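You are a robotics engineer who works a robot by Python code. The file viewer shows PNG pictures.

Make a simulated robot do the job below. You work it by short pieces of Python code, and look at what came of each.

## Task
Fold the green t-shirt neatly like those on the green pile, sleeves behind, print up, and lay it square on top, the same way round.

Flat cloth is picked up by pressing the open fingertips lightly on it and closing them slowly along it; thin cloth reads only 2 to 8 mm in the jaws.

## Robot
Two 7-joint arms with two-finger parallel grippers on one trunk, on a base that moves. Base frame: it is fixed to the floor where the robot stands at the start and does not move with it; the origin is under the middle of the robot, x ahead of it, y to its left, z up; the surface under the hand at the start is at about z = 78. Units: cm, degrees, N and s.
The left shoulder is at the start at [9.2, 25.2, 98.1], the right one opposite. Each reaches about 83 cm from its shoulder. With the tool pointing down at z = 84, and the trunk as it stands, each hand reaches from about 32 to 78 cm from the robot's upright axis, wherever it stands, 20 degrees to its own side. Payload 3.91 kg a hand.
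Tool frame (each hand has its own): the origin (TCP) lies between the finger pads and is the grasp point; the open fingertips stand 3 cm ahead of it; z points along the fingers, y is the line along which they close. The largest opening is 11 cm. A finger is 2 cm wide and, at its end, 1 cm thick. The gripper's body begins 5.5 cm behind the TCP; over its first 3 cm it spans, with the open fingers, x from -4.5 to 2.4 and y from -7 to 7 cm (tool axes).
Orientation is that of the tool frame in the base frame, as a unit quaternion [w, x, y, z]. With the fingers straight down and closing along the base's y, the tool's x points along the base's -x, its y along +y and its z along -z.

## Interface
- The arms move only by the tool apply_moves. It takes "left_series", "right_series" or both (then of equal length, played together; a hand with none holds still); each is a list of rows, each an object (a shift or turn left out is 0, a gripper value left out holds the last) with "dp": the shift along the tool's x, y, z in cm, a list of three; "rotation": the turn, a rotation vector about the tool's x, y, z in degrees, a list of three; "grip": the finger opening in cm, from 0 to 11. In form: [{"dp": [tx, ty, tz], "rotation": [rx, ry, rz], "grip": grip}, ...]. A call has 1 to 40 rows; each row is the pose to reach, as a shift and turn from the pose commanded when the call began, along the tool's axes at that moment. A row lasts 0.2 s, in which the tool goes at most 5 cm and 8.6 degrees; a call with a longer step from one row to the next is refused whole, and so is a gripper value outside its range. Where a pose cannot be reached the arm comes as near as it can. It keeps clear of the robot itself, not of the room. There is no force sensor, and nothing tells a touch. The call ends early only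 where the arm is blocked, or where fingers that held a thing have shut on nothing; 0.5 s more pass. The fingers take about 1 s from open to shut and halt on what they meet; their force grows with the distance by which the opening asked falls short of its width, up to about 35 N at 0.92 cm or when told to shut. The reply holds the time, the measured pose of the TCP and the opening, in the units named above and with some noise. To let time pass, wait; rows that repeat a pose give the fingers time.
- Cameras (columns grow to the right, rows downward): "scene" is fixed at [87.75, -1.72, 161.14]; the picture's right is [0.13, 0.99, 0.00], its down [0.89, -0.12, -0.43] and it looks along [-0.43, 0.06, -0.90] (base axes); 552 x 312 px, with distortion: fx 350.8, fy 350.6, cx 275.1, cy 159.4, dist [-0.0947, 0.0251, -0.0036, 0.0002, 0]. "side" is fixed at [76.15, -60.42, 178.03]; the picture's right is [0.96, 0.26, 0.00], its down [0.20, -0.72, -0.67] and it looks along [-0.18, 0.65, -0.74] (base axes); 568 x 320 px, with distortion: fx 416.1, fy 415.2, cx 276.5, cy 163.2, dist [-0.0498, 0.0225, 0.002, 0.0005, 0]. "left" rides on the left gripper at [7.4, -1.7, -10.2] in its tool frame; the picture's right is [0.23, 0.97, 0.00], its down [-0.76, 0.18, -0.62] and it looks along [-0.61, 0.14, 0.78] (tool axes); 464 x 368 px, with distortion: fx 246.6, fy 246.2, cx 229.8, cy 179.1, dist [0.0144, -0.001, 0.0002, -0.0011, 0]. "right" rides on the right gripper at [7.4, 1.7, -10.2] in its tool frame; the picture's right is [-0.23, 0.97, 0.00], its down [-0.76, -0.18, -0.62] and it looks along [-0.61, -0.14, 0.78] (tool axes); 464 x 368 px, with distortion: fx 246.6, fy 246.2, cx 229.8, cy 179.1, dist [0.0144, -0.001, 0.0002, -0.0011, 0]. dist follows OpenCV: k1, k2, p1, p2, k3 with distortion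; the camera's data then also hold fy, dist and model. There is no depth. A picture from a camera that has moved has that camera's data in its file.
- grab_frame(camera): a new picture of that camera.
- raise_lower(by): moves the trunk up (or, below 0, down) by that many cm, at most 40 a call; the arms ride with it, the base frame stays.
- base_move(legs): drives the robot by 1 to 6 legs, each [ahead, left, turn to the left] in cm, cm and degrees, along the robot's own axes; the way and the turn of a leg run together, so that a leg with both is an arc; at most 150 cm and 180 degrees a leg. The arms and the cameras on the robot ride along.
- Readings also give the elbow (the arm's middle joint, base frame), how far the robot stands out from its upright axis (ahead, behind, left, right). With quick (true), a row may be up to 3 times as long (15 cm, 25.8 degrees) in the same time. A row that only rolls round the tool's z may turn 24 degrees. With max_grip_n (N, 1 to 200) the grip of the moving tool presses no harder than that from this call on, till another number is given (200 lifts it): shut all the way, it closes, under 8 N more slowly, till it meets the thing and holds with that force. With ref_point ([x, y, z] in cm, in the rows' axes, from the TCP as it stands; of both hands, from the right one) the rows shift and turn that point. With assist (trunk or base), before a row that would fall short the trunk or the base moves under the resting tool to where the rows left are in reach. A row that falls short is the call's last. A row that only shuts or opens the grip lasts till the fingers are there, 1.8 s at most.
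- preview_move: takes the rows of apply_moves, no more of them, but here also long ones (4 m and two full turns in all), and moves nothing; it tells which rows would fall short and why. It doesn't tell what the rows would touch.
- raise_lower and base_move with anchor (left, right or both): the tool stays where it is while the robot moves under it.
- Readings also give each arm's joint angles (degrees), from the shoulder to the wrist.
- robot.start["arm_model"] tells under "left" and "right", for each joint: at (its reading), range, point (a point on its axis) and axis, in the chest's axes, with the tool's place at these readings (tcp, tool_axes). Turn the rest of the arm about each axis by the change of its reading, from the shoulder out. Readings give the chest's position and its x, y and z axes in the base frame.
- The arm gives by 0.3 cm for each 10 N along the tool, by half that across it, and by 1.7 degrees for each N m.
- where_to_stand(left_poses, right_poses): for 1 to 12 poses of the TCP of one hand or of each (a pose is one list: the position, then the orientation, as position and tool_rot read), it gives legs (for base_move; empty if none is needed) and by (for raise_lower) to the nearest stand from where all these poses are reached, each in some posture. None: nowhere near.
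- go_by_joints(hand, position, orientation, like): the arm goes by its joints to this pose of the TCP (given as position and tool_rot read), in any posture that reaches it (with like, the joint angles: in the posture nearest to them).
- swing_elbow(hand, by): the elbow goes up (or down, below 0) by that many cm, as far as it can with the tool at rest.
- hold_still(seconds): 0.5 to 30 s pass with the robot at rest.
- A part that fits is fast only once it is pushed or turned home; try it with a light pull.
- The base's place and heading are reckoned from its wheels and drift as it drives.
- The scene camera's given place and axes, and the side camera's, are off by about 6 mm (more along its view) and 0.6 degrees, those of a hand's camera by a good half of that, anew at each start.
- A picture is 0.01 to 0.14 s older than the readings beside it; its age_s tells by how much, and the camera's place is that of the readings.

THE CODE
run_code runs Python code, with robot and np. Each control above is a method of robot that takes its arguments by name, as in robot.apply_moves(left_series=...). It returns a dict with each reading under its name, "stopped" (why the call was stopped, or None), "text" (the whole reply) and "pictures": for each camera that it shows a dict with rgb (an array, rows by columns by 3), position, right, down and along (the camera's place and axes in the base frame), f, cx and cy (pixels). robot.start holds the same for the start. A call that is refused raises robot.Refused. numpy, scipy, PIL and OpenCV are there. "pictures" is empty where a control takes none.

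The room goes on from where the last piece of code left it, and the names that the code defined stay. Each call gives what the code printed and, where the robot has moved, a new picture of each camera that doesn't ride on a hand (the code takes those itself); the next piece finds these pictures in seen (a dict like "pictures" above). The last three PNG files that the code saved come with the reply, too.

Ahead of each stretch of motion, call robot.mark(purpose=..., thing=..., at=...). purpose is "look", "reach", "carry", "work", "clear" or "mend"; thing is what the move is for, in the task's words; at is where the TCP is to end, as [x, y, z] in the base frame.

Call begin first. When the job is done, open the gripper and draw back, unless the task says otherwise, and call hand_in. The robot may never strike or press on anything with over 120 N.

Request:
begin()

```text
The code runs in /workdir/runs/start0.
time: 0.0
left_position: [42.54, 19.9, 109.82]
left_tool_rot: [0.003, -0.004, 1.0, 0.001]
left_width: 11.0
left_joint angles: [161.5, 40.5, -79.4, 100.5, -55.2, 115.3, -108.9]
left_elbow: [31.2, 44.6, 114.13]
right_position: [42.24, -10.32, 104.79]
right_tool_rot: [-0.001, 0.003, 1.0, -0.004]
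right_width: 11.0
right_joint angles: [159.0, 29.0, -83.1, 103.2, -56.4, 104.4, -99.4]
right_elbow: [34.8, -38.71, 114.7]
trunk travel left (down, up): [-24.0, 27.4]
robot x, y, heading: [0.03, 0.33, 0.1]
stands out: [47.0, 32.0, 52.0, 45.0]
chest position: [7.56, 0.02, 99.33]
chest axes: [[0.8013, 0.0, -0.5982], [0.0, 1.0, 0.0], [0.5982, 0.0, 0.8013]]
at 0 s; pictures: scene, side
```

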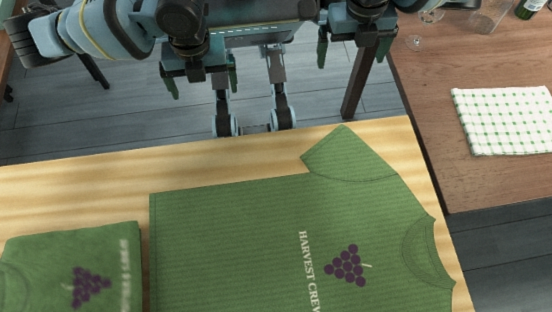

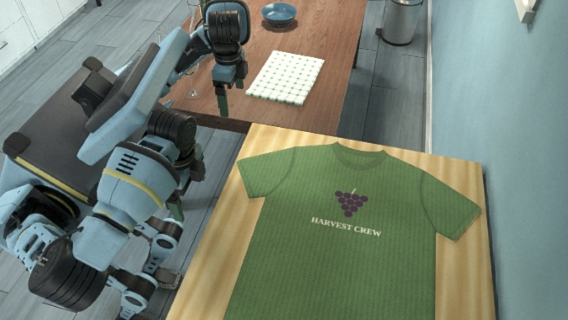

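```python
import cv2, json
from PIL import Image
print(robot.start.keys())
print(json.dumps(robot.start['arm_model'],default=str)[:3000])
P={}
for c in ['scene','side','left','right']:
    r=robot.grab_frame(camera=c)
    P[c]=r['pictures'][c]
    print(c,{k:v for k,v in P[c].items() if k!='rgb'})
def save(im,name,s=2):
    Image.fromarray(cv2.resize(im,None,fx=s,fy=s,interpolation=cv2.INTER_CUBIC)).save(name)
save(P['scene']['rgb'],'a.png',2.5); save(P['side']['rgb'],'b.png',2.5)
save(np.hstack([P['left']['rgb'],P['right']['rgb']]),'c.png',1.8)
```

```text
dict_keys(['stopped', 'text', 'time', 'left_position', 'left_tool_rot', 'left_width', 'left_joint angles', 'left_elbow', 'right_position', 'right_tool_rot', 'right_width', 'right_joint angles', 'right_elbow', 'trunk travel left (down, up)', 'robot x, y, heading', 'stands out', 'chest position', 'chest axes', 'pictures', 'arm_model'])
{"left": {"at": [161.5, 40.47, -79.39, 100.47, -55.16, 115.31, -108.88], "range": [[-66.0, 170.0], [-23.0, 147.0], [-147.0, 147.0], [2.0, 144.0], [-164.0, 164.0], [-115.0, 115.0], [-172.0, 172.0]], "point": [[2.0, 18.2, 0.0], [2.0, 25.2, 0.0], [4.41, 31.68, 7.2], [10.12, 44.56, 26.0], [10.68, 37.68, 33.61], [10.33, 19.85, 44.5], [13.64, 19.86, 40.11]], "axis": [[0.0, -1.0, 0.0], [-0.9483, 0.0, 0.3173], [-0.2414, -0.649, -0.7215], [0.97, -0.1401, -0.1985], [0.0166, 0.8532, -0.5213], [0.7531, 0.3323, 0.5679], [-0.6017, -0.0014, 0.7987]], "slides": [false, false, false, false, false, false, false], "tcp": [21.77, 19.88, 29.33], "tool_axes": [[-0.7987, -0.0092, -0.6017], [-0.0082, 1.0, -0.0044], [0.6017, 0.0014, -0.7987]]}, "right": {"at": [158.98, 29.02, -83.11, 103.25, -56.43, 104.38, -99.42], "range": [[-66.0, 170.0], [-23.0, 147.0], [-147.0, 147.0], [2.0, 144.0], [-164.0, 164.0], [-115.0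, 115.0], [-172.0, 172.0]], "point": [[2.0, -18.2, 0.0], [2.0, -25.2, 0.0], [5.13, -30.04, 8.15], [12.62, -38.74, 28.64], [13.45, -30.16, 34.24], [13.19, -10.18, 40.35], [16.47, -10.22, 35.94]], "axis": [[0.0, -1.0, 0.0], [0.9335, 0.0, -0.3587], [0.3137, -0.4851, 0.8163], [-0.9476, -0.1049, 0.3018], [-0.0128, 0.9562, 0.2924], [-0.79, 0.1696, -0.5892], [0.5969, -0.0065, -0.8023]], "slides": [false, false, false, false, false, false, false], "tcp": [24.53, -10.31, 25.11], "tool_axes": [[-0.8022, 0.006, -0.597], [0.0087, 1.0, -0.0016], [0.5969, -0.0065, -0.8023]]}}
scene {'position': array([ 87.75,  -1.72, 161.14]), 'right': array([0.1305, 0.9914, 0.    ]), 'down': array([ 0.8935, -0.1176, -0.4334]), 'along': array([-0.4297,  0.0566, -0.9012]), 'f': 350.8, 'cx': 275.1, 'cy': 159.4, 'fy': 350.6, 'dist': array([-0.0947,  0.0251, -0.0036,  0.0002,  0.    ]), 'model': 'radial', 'age_s': 0.081}
side {'position': array([ 76.15, -60.42, 178.03]), 'right': array([0.9646, 0.2639, 0.    ]), 'down': array([ 0.1957, -0.7153, -0.6708]), 'along': array([-0.177 ,  0.6471, -0.7416]), 'f': 416.1, 'cx': 276.5, 'cy': 163.2, 'fy': 415.2, 'dist': array([-0.0498,  0.0225,  0.002 ,  0.0005,  0.    ]), 'model': 'radial', 'age_s': 0.099}
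left {'position': array([ 35.14,  18.06, 119.94]), 'right': array([-2.353e-01,  9.719e-01,  2.000e-04]), 'down': array([0.7572, 0.1832, 0.627 ]), 'along': array([ 0.6093,  0.1478, -0.7791]), 'f': 246.6, 'cx': 229.8, 'cy': 179.1, 'fy': 246.2, 'dist': array([ 0.0144, -0.001 ,  0.0002, -0.0011,  0.    ]), 'model': 'radial', 'age_s': 0.036}
right {'position': array([ 34.8 ,  -8.42, 114.92]), 'right': array([ 0.2338,  0.9722, -0.0066]), 'down': array([ 0.7614, -0.1789,  0.6232]), 'along': array([ 0.6047, -0.1506, -0.7821]), 'f': 246.6, 'cx': 229.8, 'cy': 179.1, 'fy': 246.2, 'dist': array([ 0.0144, -0.001 ,  0.0002, -0.0011,  0.    ]), 'model': 'radial', 'age_s': 0.036}
at 0 s; pictures: a.png, b.png, c.png
```

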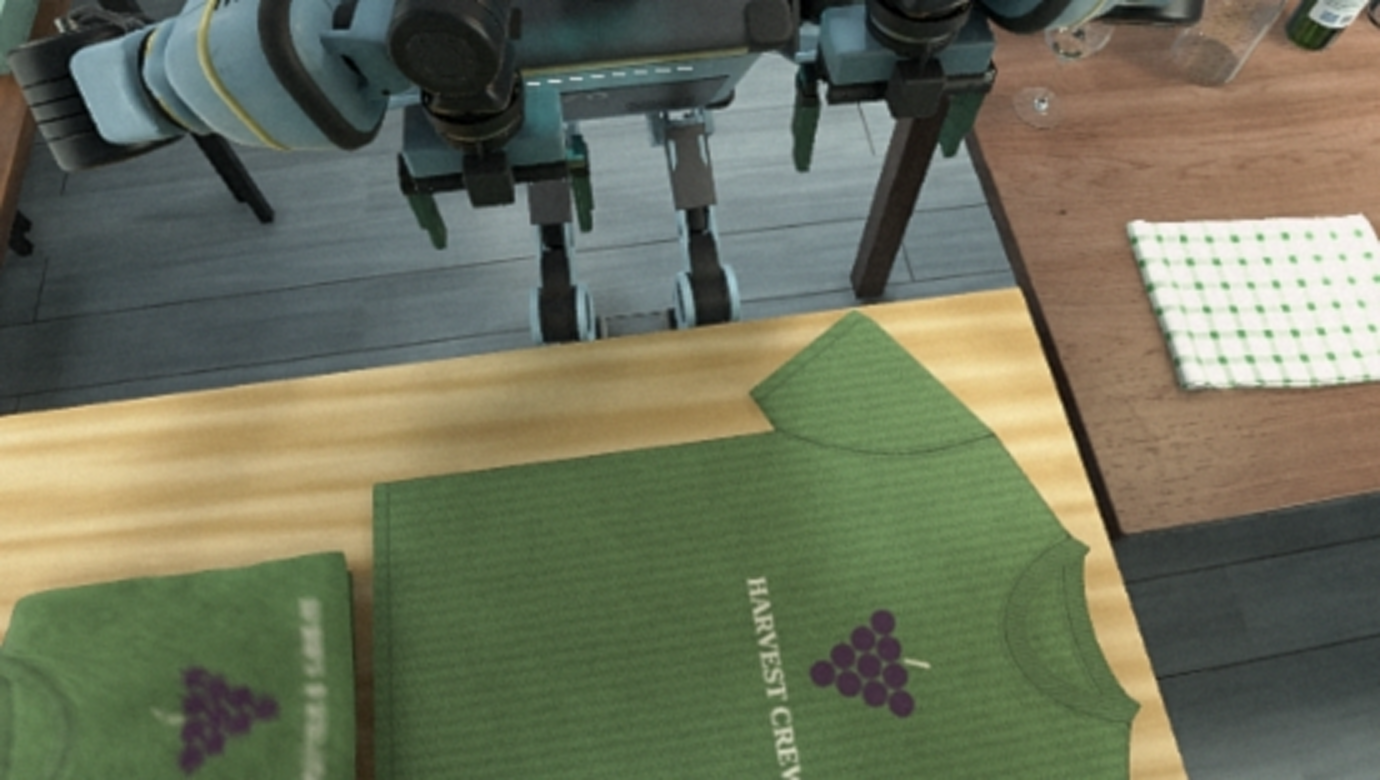

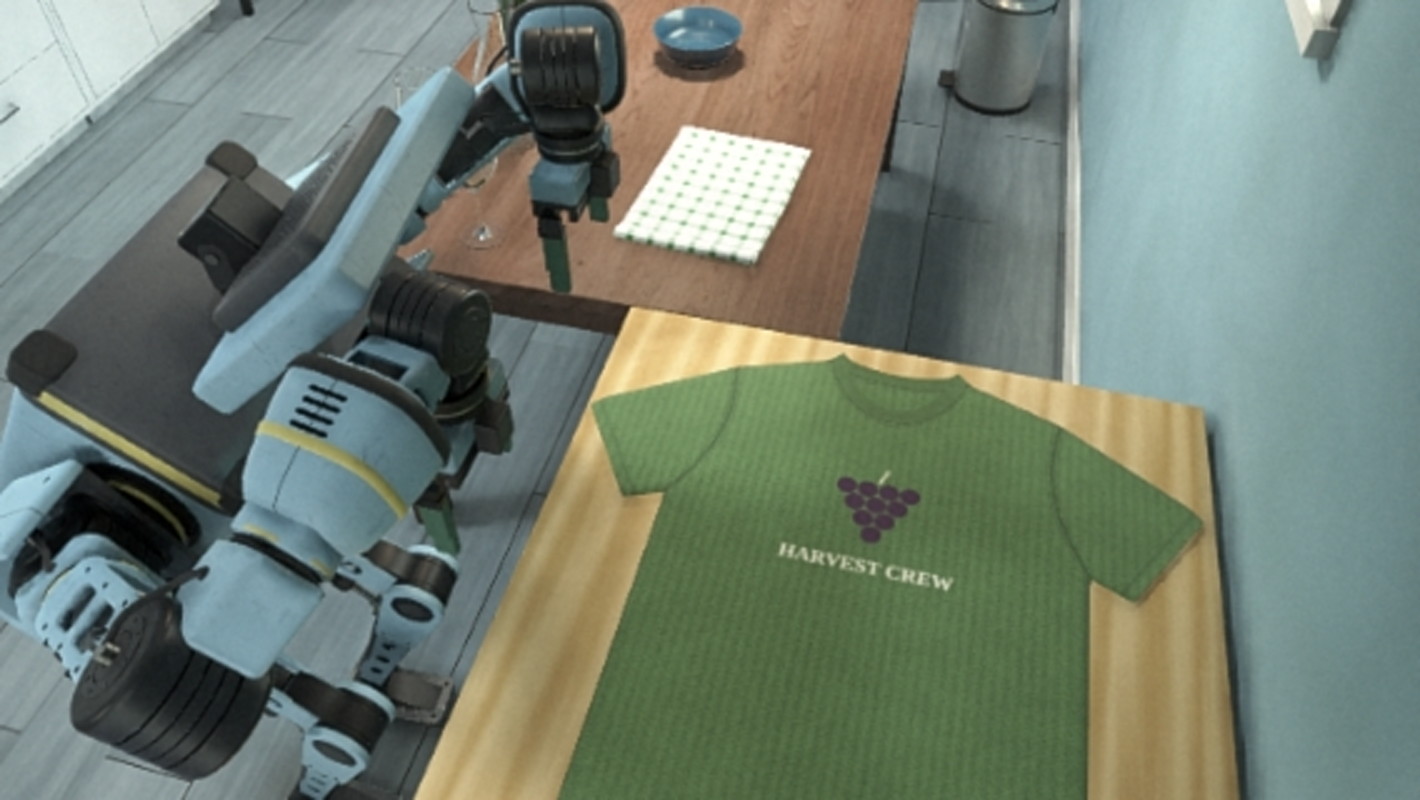

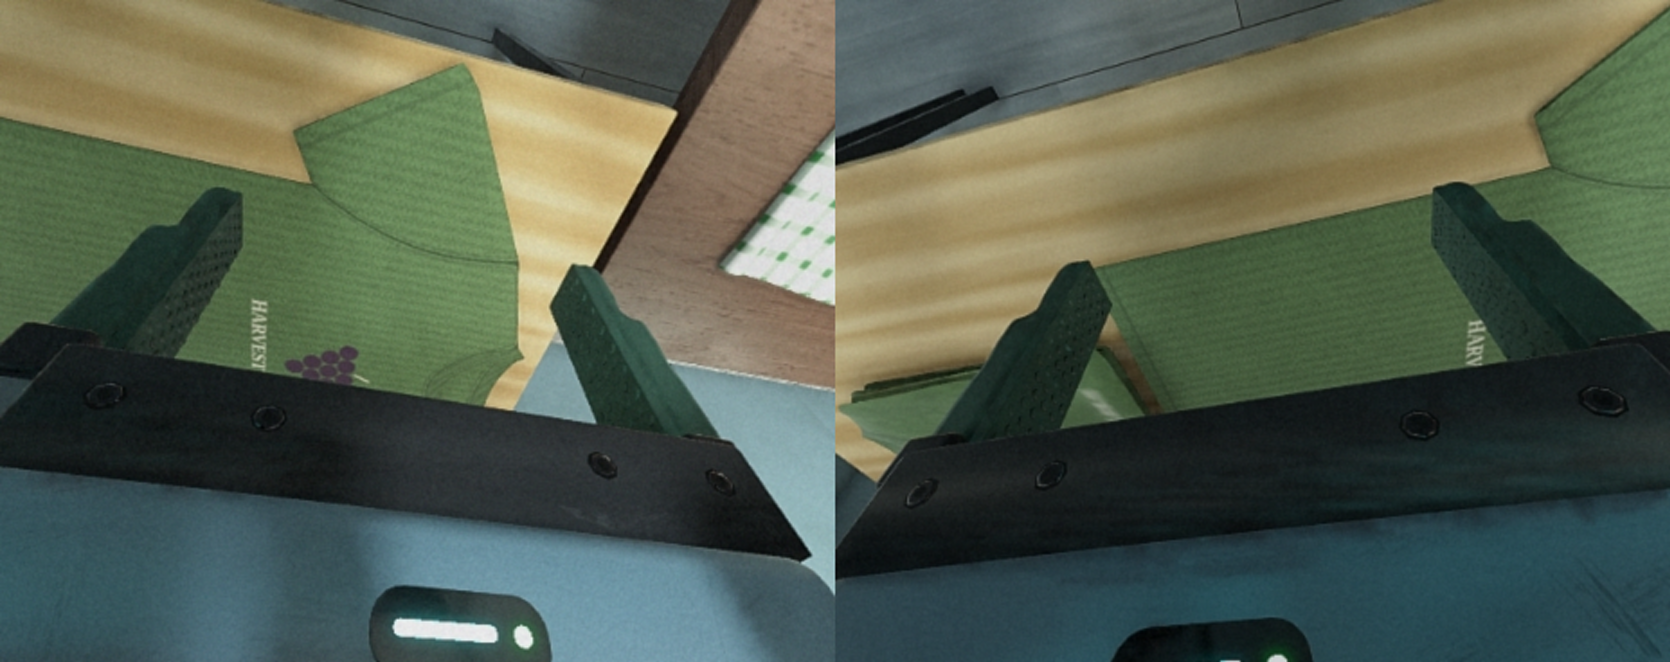

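```python
P0=P
def proj(cam,X):
    X=np.asarray(X,float); d=X-cam['position']
    x=d@cam['right']; y=d@cam['down']; z=d@cam['along']
    z=np.where(z<1e-3,1e-3,z)
    a=x/z;b=y/z; k1,k2,p1,p2,k3=cam['dist']; r2=a*a+b*b
    rad=1+k1*r2+k2*r2**2+k3*r2**3
    u=a*rad+2*p1*a*b+p2*(r2+2*a*a); v=b*rad+p1*(r2+2*b*b)+2*p2*a*b
    bad=r2>2.2
    return np.stack([np.where(bad,-1e4,cam['f']*u+cam['cx']),np.where(bad,-1e4,cam['fy']*v+cam['cy'])],-1)
def ray(cam,uv):
    K=np.array([[cam['f'],0,cam['cx']],[0,cam['fy'],cam['cy']],[0,0,1]])
    p=cv2.undistortPoints(np.array([[uv]],float),K,np.array(cam['dist'],float))[0,0]
    d=p[0]*cam['right']+p[1]*cam['down']+cam['along']; return d/np.linalg.norm(d)
def onz(cam,uv,z):
    d=ray(cam,uv); return cam['position']+d*(z-cam['position'][2])/d[2]
def tri(*cu):
    A=np.zeros((3,3));b=np.zeros(3)
    for cam,uv in cu:
        d=ray(cam,uv);M=np.eye(3)-np.outer(d,d);A+=M;b+=M@cam['position']
    X=np.linalg.solve(A,b)
    return X.round(2),[round(float(np.linalg.norm(np.cross(X-c['position'],ray(c,u)))),2) for c,u in cu]
def ortho(cam,z=78,xr=(30,125),yr=(-75,55),s=9,grid=True):
    xs=np.arange(xr[1],xr[0],-1/s); ys=np.arange(yr[1],yr[0],-1/s)
    Y,X=np.meshgrid(ys,xs)
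    uv=proj(cam,np.stack([X,Y,np.full_like(X,z)],-1)).astype(np.float32)
    im=cv2.remap(cam['rgb'],uv[...,0],uv[...,1],cv2.INTER_CUBIC)
    if grid:
        ov=im.copy()
        for x in range(int(np.ceil(xr[0]/10))*10,int(xr[1])+1,10):
            r=int(round((xr[1]-x)*s)); cv2.line(ov,(0,r),(im.shape[1],r),(255,255,255),1); cv2.putText(im,str(x),(2,r-2),0,0.5,(255,255,0),1); cv2.putText(ov,str(x),(2,r-2),0,0.5,(255,255,0),1)
        for y in range(int(np.ceil(yr[0]/10))*10,int(yr[1])+1,10):
            c=int(round((yr[1]-y)*s)); cv2.line(ov,(c,0),(c,im.shape[0]),(255,255,255),1); cv2.putText(im,str(y),(c+2,12),0,0.5,(255,255,0),1); cv2.putText(ov,str(y),(c+2,12),0,0.5,(255,255,0),1)
        im=cv2.addWeighted(im,0.7,ov,0.3,0)
    return im
def sv(im,n): Image.fromarray(im).save(n)
sc,sd,L,Rr=P['scene'],P['side'],P['left'],P['right']
def S(u,v,s): return ((u+.5)/s-.5,(v+.5)/s-.5)
print('table corner',tri((sc,S(1020,287,2.5)),(sd,S(631,307,2.5)),(L,S(677,110,1.8))))
print('sleeve tip',tri((sc,S(856,310,2.5)),(sd,S(592,404,2.5)),(L,S(464,63,1.8))))
print('sleeve low',tri((sc,S(750,392,2.5)),(sd,S(623,496,2.5)),(L,S(293,131,1.8)),(Rr,S(1535-835.2,117,1.8))))
print('armpit',tri((sc,S(773,430,2.5)),(sd,S(663,492,2.5)),(L,S(313,184,1.8)),(Rr,S(1550-835.2,167,1.8))))
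print('neck',tri((sc,S(1089,548,2.5)),(sd,S(843,353,2.5)),(L,S(524,357,1.8))))
print('neck2',tri((sc,S(1140,705,2.5)),(sd,S(962,374,2.5))))
print('hem',tri((sc,S(374,485,2.5)),(Rr,S(1096-835.2,268,1.8))))
print('pile corner',tri((sc,S(343,552,2.5)),(Rr,S(1098-835.2,350,1.8))))
sv(ortho(sc),'a.png'); sv(ortho(sd),'b.png'); sv(ortho(Rr),'c.png')
```

```text
table corner (array([39.31, 42.29, 78.89]), [0.22, 0.27, 0.11])
sleeve tip (array([40.09, 23.26, 79.05]), [0.23, 0.2, 0.18])
sleeve low (array([48.46, 10.21, 78.9 ]), [0.29, 0.2, 0.34, 0.13])
armpit (array([52.89, 12.14, 78.64]), [0.53, 0.29, 0.51, 0.15])
neck (array([69.59, 40.73, 78.89]), [0.41, 0.42, 0.16])
neck2 (array([85.2 , 39.4 , 81.06]), [0.07, 0.07])
hem (array([ 53.57, -29.17,  77.54]), [0.48, 0.48])
pile corner (array([ 61.26, -31.36,  80.63]), [0.17, 0.17])
at 0 s; pictures: a.png, b.png, c.png
```

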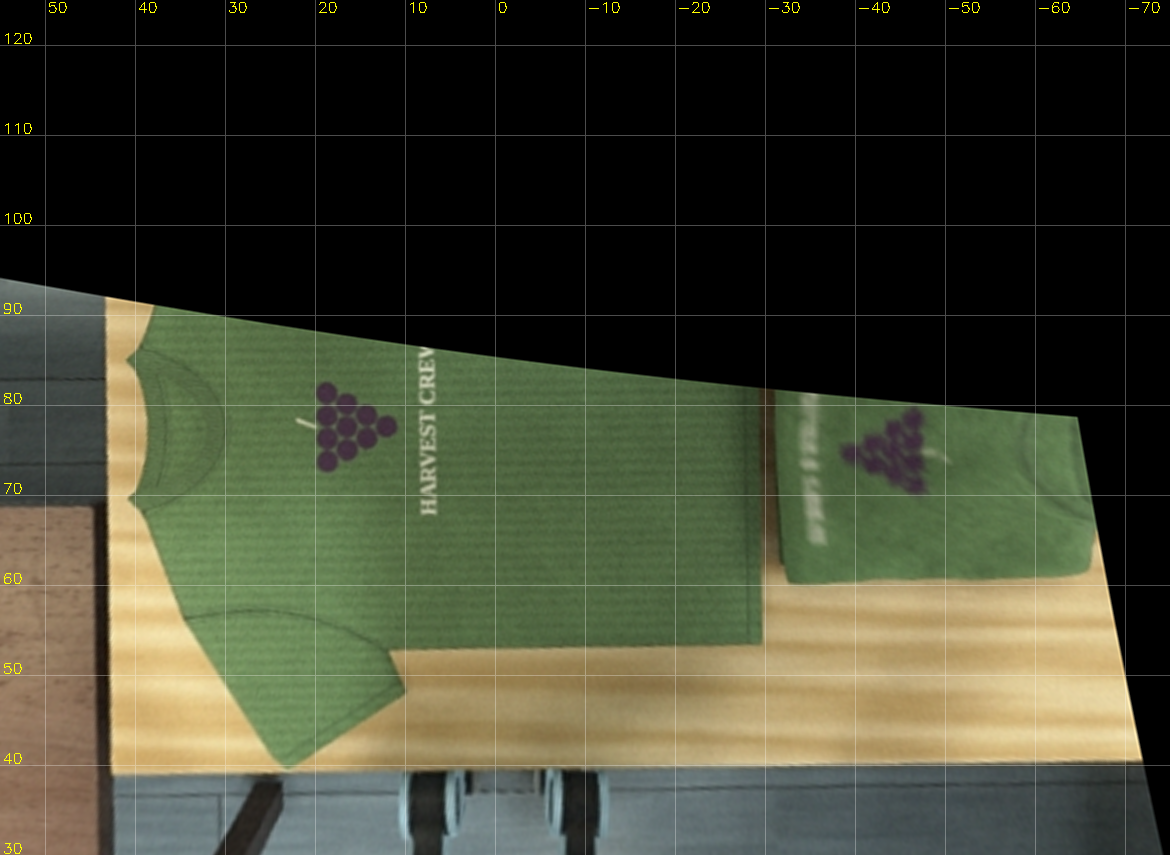

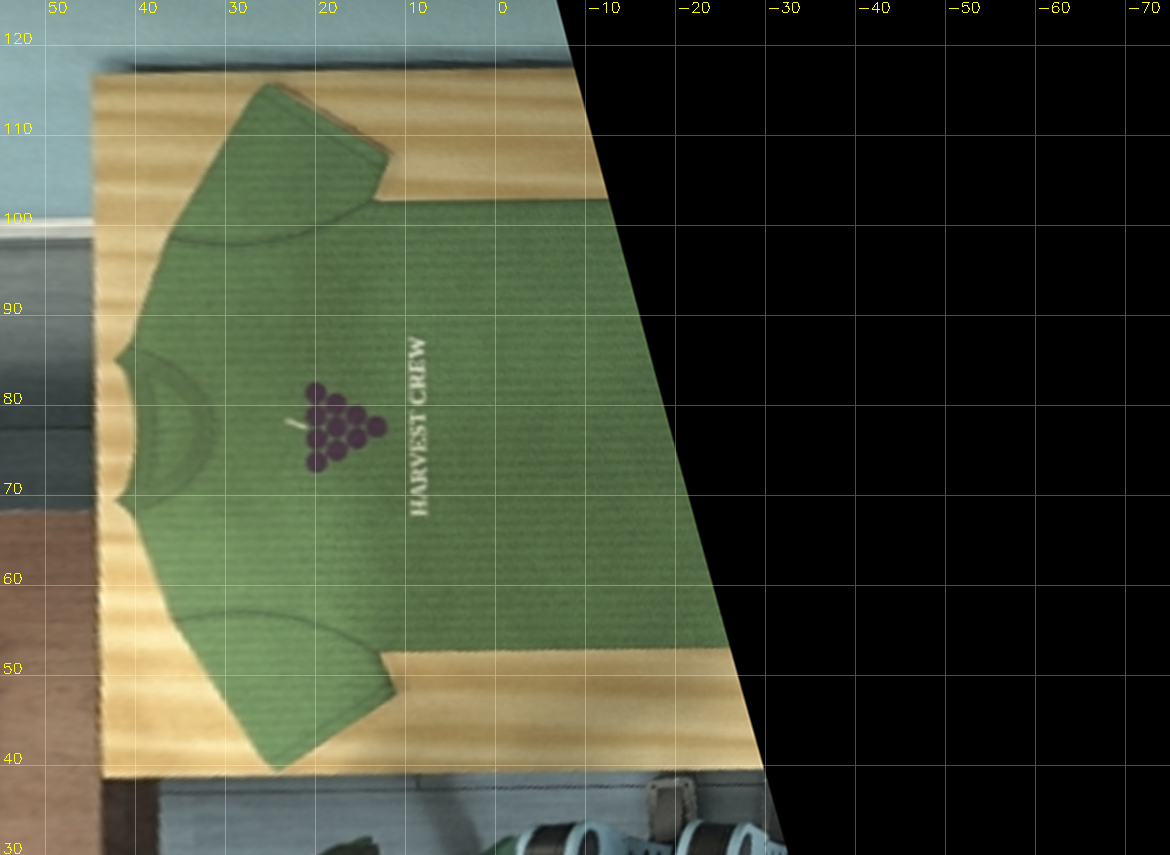

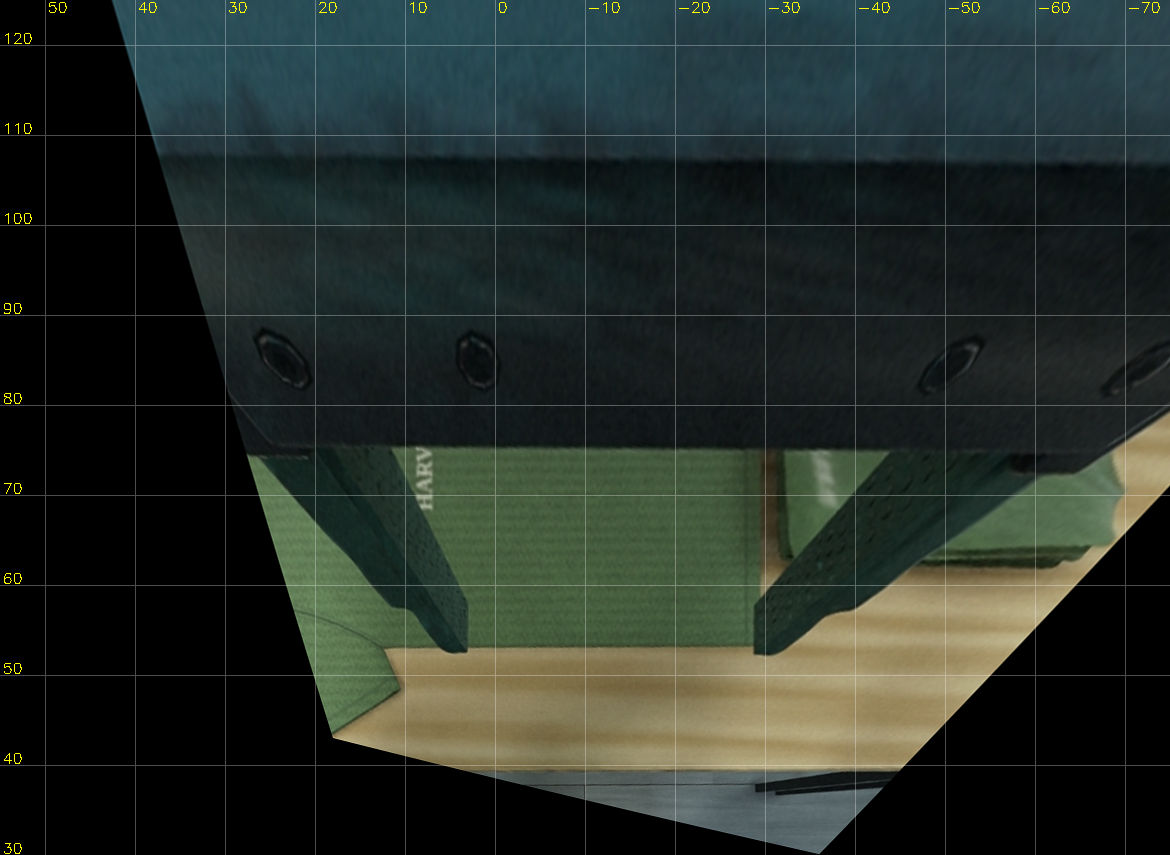

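```python
def avg(c,n=8):
    ps=[robot.grab_frame(camera=c)['pictures'][c] for _ in range(n)]
    p=dict(ps[-1]); p['rgb']=np.mean([q['rgb'].astype(float) for q in ps],0).round().astype(np.uint8)
    return p
A0={c:avg(c) for c in ['scene','side','left','right']}
def crop(im,x0,y0,x1,y1,s,g=1.0):
    o=cv2.resize(im[y0:y1,x0:x1],None,fx=s,fy=s,interpolation=cv2.INTER_CUBIC)
    return (255*(o/255.)**g).astype(np.uint8)
sv(crop(A0['side']['rgb'],0,100,260,320,5,0.7),'a.png')
sv(crop(A0['scene']['rgb'],130,0,400,160,5,0.7),'b.png')
sv(crop(A0['right']['rgb'],0,0,240,280,4,0.7),'c.png')
print(tri((sc,S(560,310,2.5)),(sd,S(340,730,2.5))),tri((sc,S(705,295,2.5)),(sd,S(420,590,2.5))))
print(robot.start['text'])
```

```text
(array([ 12.23, -12.46,  41.4 ]), [0.07, 0.07]) (array([13.91, 10.61, 43.32]), [0.13, 0.13])
time: 0.0
left_position: [42.54, 19.9, 109.82]
left_tool_rot: [0.003, -0.004, 1.0, 0.001]
left_width: 11.0
left_joint angles: [161.5, 40.5, -79.4, 100.5, -55.2, 115.3, -108.9]
left_elbow: [31.2, 44.6, 114.13]
right_position: [42.24, -10.32, 104.79]
right_tool_rot: [-0.001, 0.003, 1.0, -0.004]
right_width: 11.0
right_joint angles: [159.0, 29.0, -83.1, 103.2, -56.4, 104.4, -99.4]
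right_elbow: [34.8, -38.71, 114.7]
trunk travel left (down, up): [-24.0, 27.4]
robot x, y, heading: [0.03, 0.33, 0.1]
stands out: [47.0, 32.0, 52.0, 45.0]
chest position: [7.56, 0.02, 99.33]
chest axes: [[0.8013, 0.0, -0.5982], [0.0, 1.0, 0.0], [0.5982, 0.0, 0.8013]]
at 0 s; pictures: a.png, b.png, c.png
```

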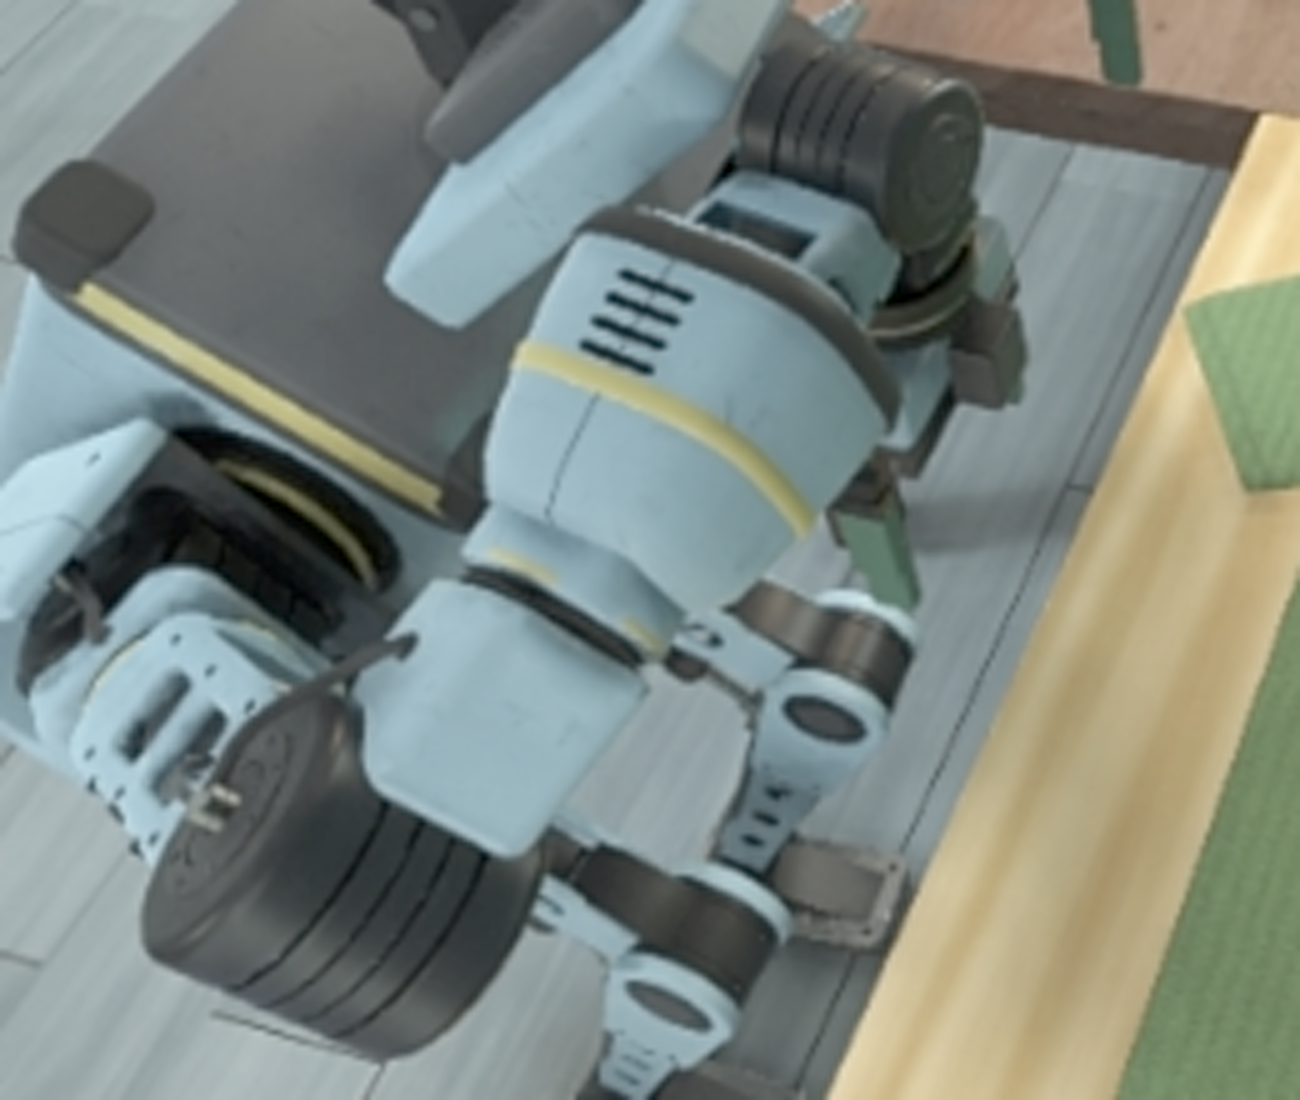

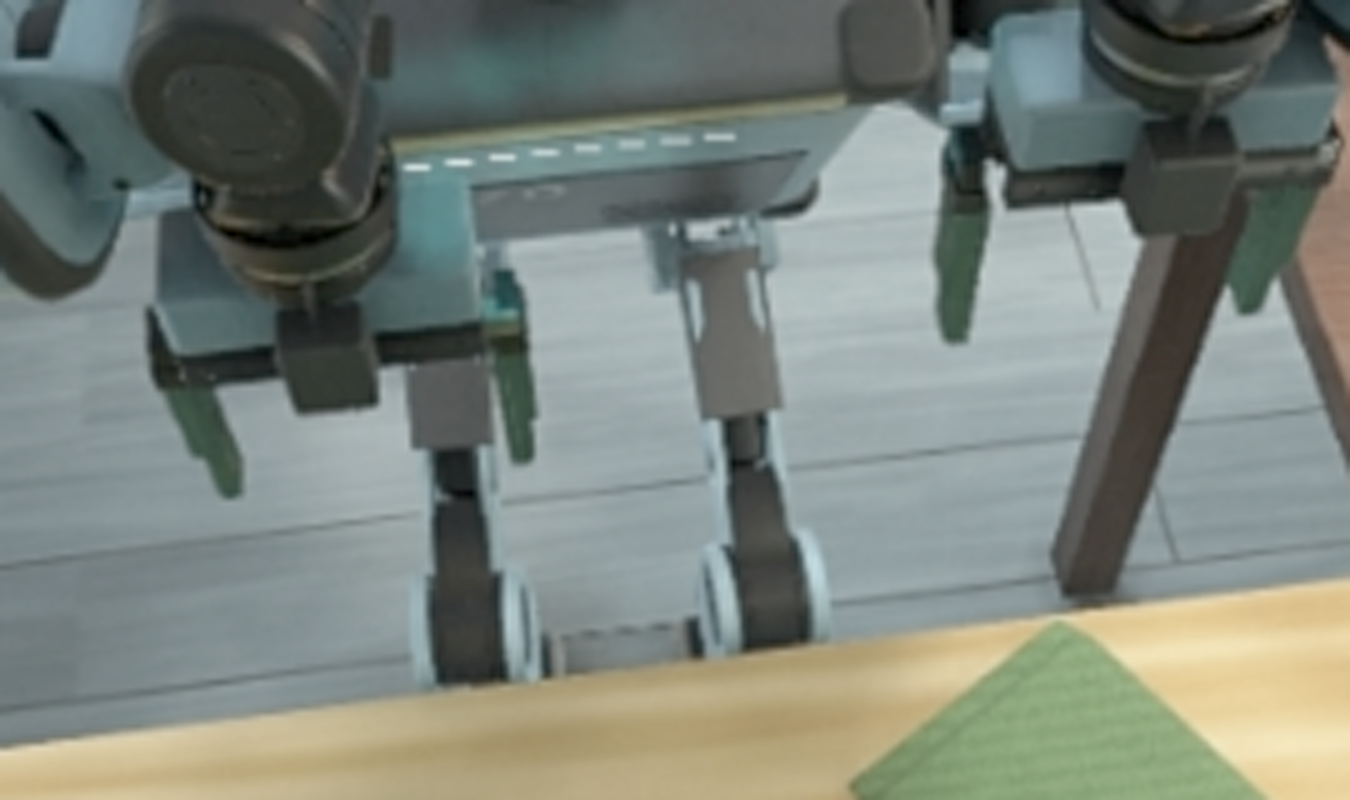

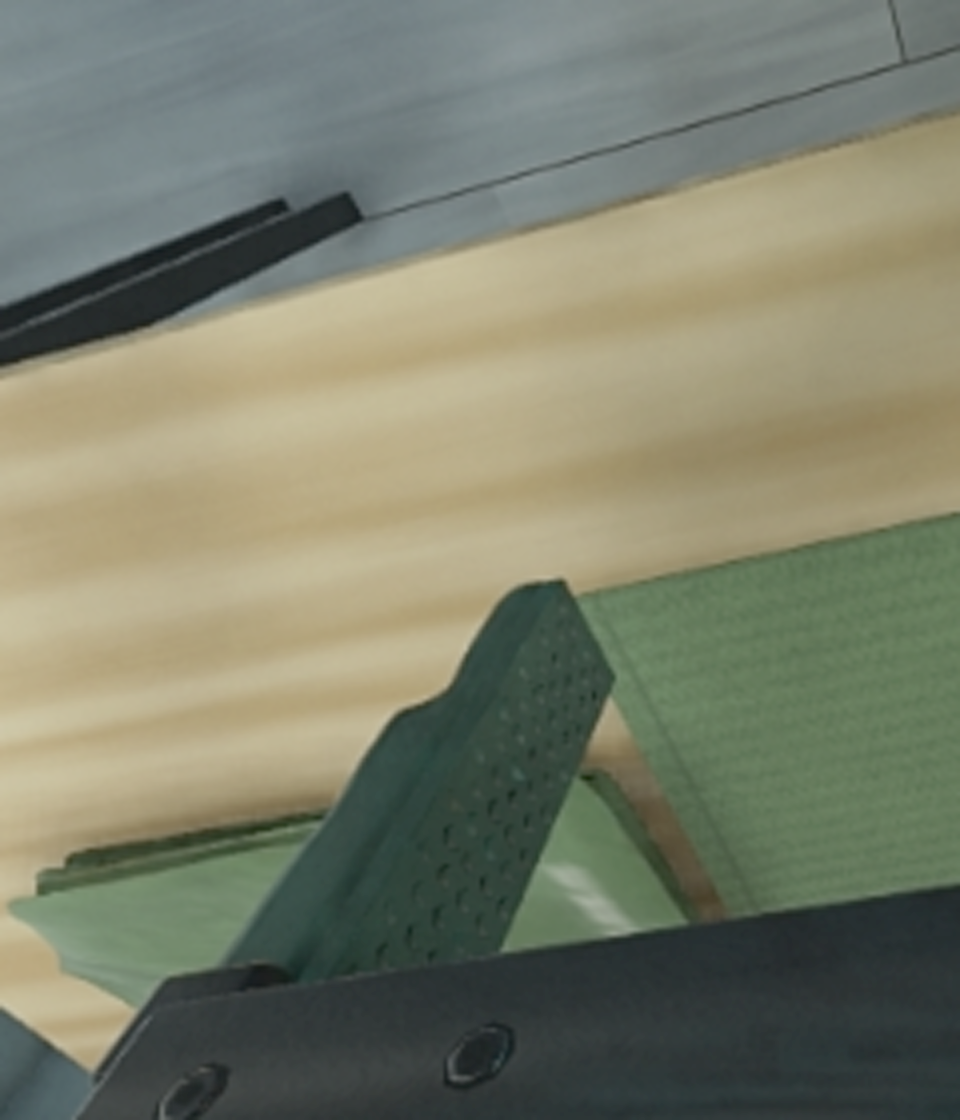

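```python
def ony(cam,uv,y):
    d=ray(cam,uv); return cam['position']+d*(y-cam['position'][1])/d[1]
st=robot.start
Cp=np.array(st['chest position']);Ca=np.array(st['chest axes'])
for y in (-16,-18,-20):
    a=ony(sd,(92,204),y); b=ony(sd,(8,150),y)
    print(y,a.round(1),(Ca@(a-Cp)).round(1),b.round(1),(Ca@(b-Cp)).round(1))
# scene: chest front corners (left side)
for y in (15,17,19):
    a=ony(sc,(130+920/5,90/5),y); b=ony(sc,(130+810/5,205/5),y)
    print('sc',y,a.round(1),(Ca@(a-Cp)).round(1),b.round(1),(Ca@(b-Cp)).round(1))
print('foot',onz(sd,(178,280),3),onz(sc,(130+620/5,630/5),3))
from scipy.spatial.transform import Rotation as Rot
def R2q(R):
    q=Rot.from_matrix(R).as_quat(); return [float(q[3]),float(q[0]),float(q[1]),float(q[2])]
def q2R(q): return Rot.from_quat([q[1],q[2],q[3],q[0]]).as_matrix()
Rdown=np.diag([-1.,1,-1])
def ori(yaw=0,tx=0,ty=0):
    # yaw about base z, then lean: tx>0 fingers point toward +x, ty>0 toward +y
    return Rot.from_rotvec(np.radians([ty,-tx,0])).as_matrix()@Rot.from_euler('z',yaw,degrees=True).as_matrix()@Rdown
def pose(p,R): return [float(v) for v in p]+R2q(R)
for x,z in [(63.7,81),(89,82),(92,81),(63.7,135),(50,135),(92,130)]:
  for yl in (90,-90):
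    try:
        r=robot.where_to_stand(left_poses=[pose([x,34,z],ori(yl))],right_poses=[pose([x,-27,z],ori(-yl))])
        print(x,z,yl,r['text'][:300])
    except Exception as e: print(x,z,yl,e)
```

```text
-16 [ 19.  -16.   99.7] [  8.9 -16.    7.2] [  3.1 -16.  113.8] [-12.2 -16.    8.9]
-18 [ 21.6 -18.  103.2] [  8.9 -18.   11.5] [  6.4 -18.  116.7] [-11.3 -18.   13.2]
-20 [ 24.1 -20.  106.8] [  8.8 -20.   15.9] [  9.7 -20.  119.6] [-10.4 -20.   17.5]
sc 15 [ 27.4  15.  105.1] [12.5 15.  16.5] [ 3.7 15.  74.1] [ 12.1  15.  -22.5]
sc 17 [20.2 17.  98.3] [10.7 17.   6.8] [-6.3 17.  63.6] [ 10.2  17.  -36.9]
sc 19 [12.9 19.  91.6] [ 8.9 19.  -2.9] [-16.4  19.   53.2] [  8.4  19.  -51.2]
foot [10.10382184 11.40910041  3.        ] [-8.37211219 -0.22333513  3.        ]
63.7 81 90 legs: [[7.5, 0.0, 0.0]]
by: 0.0
63.7 81 -90 legs: [[7.5, 0.0, 0.0]]
by: 0.0
89 82 90 legs: [[30.0, 0.0, 0.0]]
by: 0.0
89 82 -90 legs: [[30.0, 0.0, 0.0]]
by: 0.0
92 81 90 legs: [[30.0, 0.0, 0.0]]
by: 0.0
92 81 -90 legs: [[30.0, 0.0, 0.0]]
by: 0.0
63.7 135 90 legs: [[22.5, 0.0, 0.0]]
by: 20.0
63.7 135 -90 legs: [[22.5, 0.0, 0.0]]
by: 20.0
50 135 90 legs: [[15.0, 0.0, 0.0]]
by: 20.0
50 135 -90 legs: [[15.0, 0.0, 0.0]]
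by: 20.0
92 130 90 legs: [[37.5, 0.0, 0.0]]
by: 20.0
92 130 -90 legs: [[37.5, 0.0, 0.0]]
by: 20.0
at 0 s; pictures: scene, side
```

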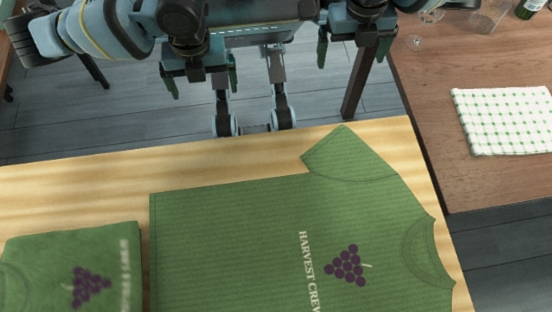

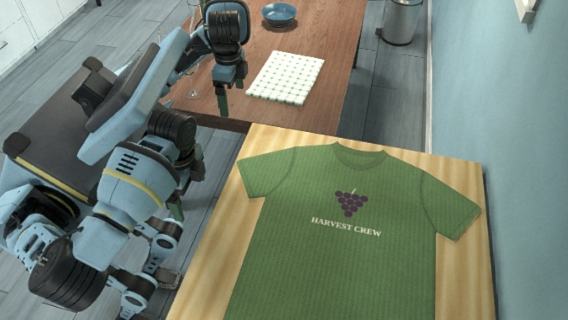

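```python
from scipy.optimize import least_squares
from scipy.spatial.transform import Slerp
def sym(uvR,uvL):
    f=lambda v: np.r_[proj(sd,[v[0],0.3-v[1],v[2]])-uvR,proj(sd,[v[0],0.3+v[1],v[2]])-uvL]
    r=least_squares(f,[25,14,125]); return r.x.round(1),round(r.cost,1)
print('head low',sym(np.array(S(222,412,2.5)),np.array(S(478,90,2.5))))
print('head back',sym(np.array(S(193,385,2.5)),np.array(S(450,68,2.5))))
CMD={h:(np.array(st[h+'_position'],float),q2R(st[h+'_tool_rot'])) for h in ('left','right')}
GR={'left':11.,'right':11.}
LAST=st
def sync(r,hands=('left','right')):
    global LAST
    LAST=r
    for h in hands: CMD[h]=(np.array(r[h+'_position'],float),q2R(r[h+'_tool_rot']))
def rows(h,seq,start=None):
    p0,R0=start or CMD[h]; out=[]
    for p,R,g in seq:
        d={'dp':[round(float(v),3) for v in R0.T@(np.asarray(p)-p0)],'rotation':[round(float(v),3) for v in np.degrees(Rot.from_matrix(R0.T@R).as_rotvec())]}
        if g is not None: d['grip']=round(float(g),2)
        out.append(d)
    return out
from scipy.interpolate import PchipInterpolator
def path(keys,n,ease=True,ts=None):
    # keys: list of (p,R,g), the first is the start; smooth path through them in n rows
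    ps=np.array([k[0] for k in keys],float)
    if ts is None:
        d=[max(np.linalg.norm(ps[i+1]-ps[i]),0.55*np.degrees(Rot.from_matrix(keys[i][1].T@keys[i+1][1]).magnitude()),1e-3) for i in range(len(keys)-1)]
        ts=np.r_[0,np.cumsum(d)]
    ts=np.array(ts,float)/ts[-1]
    u=np.arange(1,n+1)/n
    if ease:
        a=0.2; v=1/(1-a)
        u=np.where(u<a,v*u*u/(2*a),np.where(u>1-a,1-v*(1-u)**2/(2*a),v*(u-a/2)))
    u=np.clip(u,0,1)
    pp=PchipInterpolator(ts,ps)(u)
    RR=Slerp(ts,Rot.from_matrix([k[1] for k in keys]))(u).as_matrix()
    gs=[k[2] for k in keys]
    gg=[None]*n if any(g is None for g in gs) else np.interp(u,ts,gs)
    return [(pp[i],RR[i],gg[i]) for i in range(n)]
def cur(h,g=None): return (CMD[h][0],CMD[h][1],g)
def brief(r):
    for h in ('left','right'):
        print(h,r[h+'_position'],'err',(np.array(r[h+'_position'])-CMD[h][0]).round(2),'w',r[h+'_width'],'q',r[h+'_joint angles'],'elb',r[h+'_elbow'])
    print('t',r['time'],'stopped',r['stopped'],'base',r['robot x, y, heading'],'chest',r['chest position'],'trunk',r['trunk travel left (down, up)'])
def go(Ls=None,Rs=None,**kw):
    global LAST
    a={}
    if Ls: a['left_series']=rows('left',Ls)
    if Rs: a['right_series']=rows('right',Rs)
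    r=robot.apply_moves(**a,**kw); LAST=r
    if r['stopped']: print(r['text']); sync(r)
    else:
        if Ls: CMD['left']=(np.array(Ls[-1][0],float),Ls[-1][1])
        if Rs: CMD['right']=(np.array(Rs[-1][0],float),Rs[-1][1])
    brief(r); return r
def pv(Ls=None,Rs=None):
    a={}
    if Ls: a['left_series']=rows('left',Ls)
    if Rs: a['right_series']=rows('right',Rs)
    r=robot.preview_move(**a); print(r['text'][:900]); return r
def K(x,y,z,yaw=0,tx=0,ty=0,g=None): return (np.array([x,y,z],float),ori(yaw,tx,ty),g)
for top in [(36,130,80),(38,131,60),(40,132,45)]:
    Ls=[K(63.6,35.3,90,90),K(63.6,35.3,81,90),K(55,35.3,100,90,top[2]*.3),K(top[0],35.3,top[1],90,top[2]),K(top[0],35.3,top[1]-12,90,top[2]*.8),K(55,35.3,112,90,40),K(68,35.3,103,90,25)]
    Rs=[K(64.2,-27.5,90,-90),K(64.2,-27.5,81,-90),K(55,-27.5,100,-90,top[2]*.3),K(top[0],-27.5,top[1],-90,top[2]),K(top[0],-27.5,top[1]-12,-90,top[2]*.8),K(55,-27.5,112,-90,40),K(68,-27.5,103,-90,25)]
    print(top); r=pv(Ls,Rs)
print(r.keys())
```

```text
head low (array([ 31.2,  22.4, 123.7]), np.float64(0.9))
head back (array([ 29.2,  22. , 125.7]), np.float64(0.5))
(36, 130, 80)
every row is in reach
(38, 131, 60)
left hand would fall short: row 4, 5 (row 4: joint 1, 6 at its end (1 is at the shoulder); short by 3.3 cm and 4.0 degrees; another posture of the arm reaches the last pose; with assist the robot looks for a place from which the rows are in reach)
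right hand would fall short: row 4, 5 (row 4: joint 1, 6 at its end (1 is at the shoulder); short by 4.6 cm and 5.0 degrees; another posture of the arm reaches the last pose; with assist the robot looks for a place from which the rows are in reach)
(40, 132, 45)
left hand would fall short: row 4, 5 (row 4: joint 1, 6 at its end (1 is at the shoulder); short by 12.1 cm and 12.0 degrees; another posture of the arm reaches the last pose; with assist the robot looks for a place from which the rows are in reach)
right hand would fall short: row 4, 5 (row 4: joint 1, 6 at its end (1 is at the shoulder); short by 10.9 cm and 11.0 degrees; another posture of the arm reaches the last pose; with assist the robot looks for a place from which the rows are in reach)
dict_keys(['stopped', 'text', 'left hand would fall short', 'right hand would fall short', 'pictures'])
at 0 s; pictures: scene, side
```

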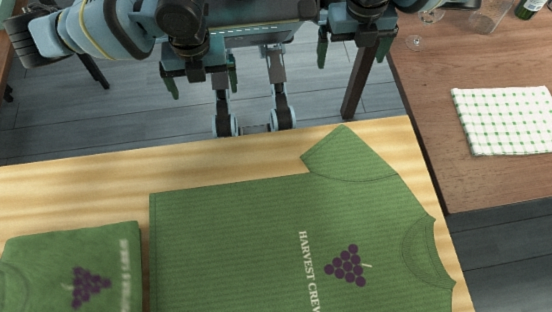

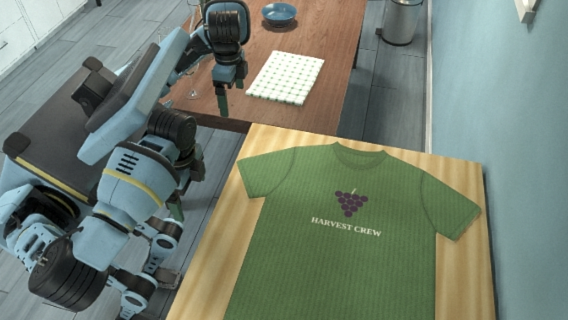

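```python
print('glass base',tri((sc,S(1040,103,2.5)),(sd,S(483,235,2.5))))
print('glass bowl bottom',tri((sc,S(1070,50,2.5)),(sd,S(481,185,2.5))))
print('tumbler',onz(sc,S(1205,60,2.5),76).round(1),'bottle',onz(sc,S(1312,35,2.5),76).round(1))
print('pile shoulder',tri((sc,S(18,600,2.5)),(Rr,S(8,903,4))))
print('pile W',tri((sc,S(309,598,2.5)),(Rr,S(560,862,4))))
sv(crop(A0['side']['rgb'],130,0,300,130,7),'a.png')
o1=ortho(A0['scene'],z=82,xr=(55,85),yr=(-70,-25),s=22); sv(o1,'b.png')
o2=ortho(A0['right'],z=82,xr=(55,85),yr=(-70,-25),s=22); sv(o2,'c.png')
for top in [(35,107,30),(35,107,20),(34,107,40)]:
    Ls=[K(63.6,35.3,90,90),K(63.6,35.3,81,90),K(52,35.3,97,90,top[2]*.4),K(top[0],35.3,top[1],90,top[2])]
    Rs=[K(64.2,-27.5,90,-90),K(64.2,-27.5,81,-90),K(52,-27.5,97,-90,top[2]*.4),K(top[0],-27.5,top[1],-90,top[2])]
    print(top); r=pv(Ls,Rs)
```

```text
glass base (array([10.8 , 54.92, 76.53]), [0.04, 0.04])
glass bowl bottom (array([12.14, 54.59, 86.59]), [0.16, 0.16])
tumbler [ 4.8 81.7 76. ] bottle [  1.5 100.2  76. ]
pile shoulder (array([ 62.44, -63.84,  80.62]), [0.08, 0.08])
pile W (array([ 65.54, -34.35,  81.34]), [0.04, 0.04])
(35, 107, 30)
every row is in reach
(35, 107, 20)
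every row is in reach
(34, 107, 40)
every row is in reach
at 0 s; pictures: scene, side, a.png, b.png, c.png
```

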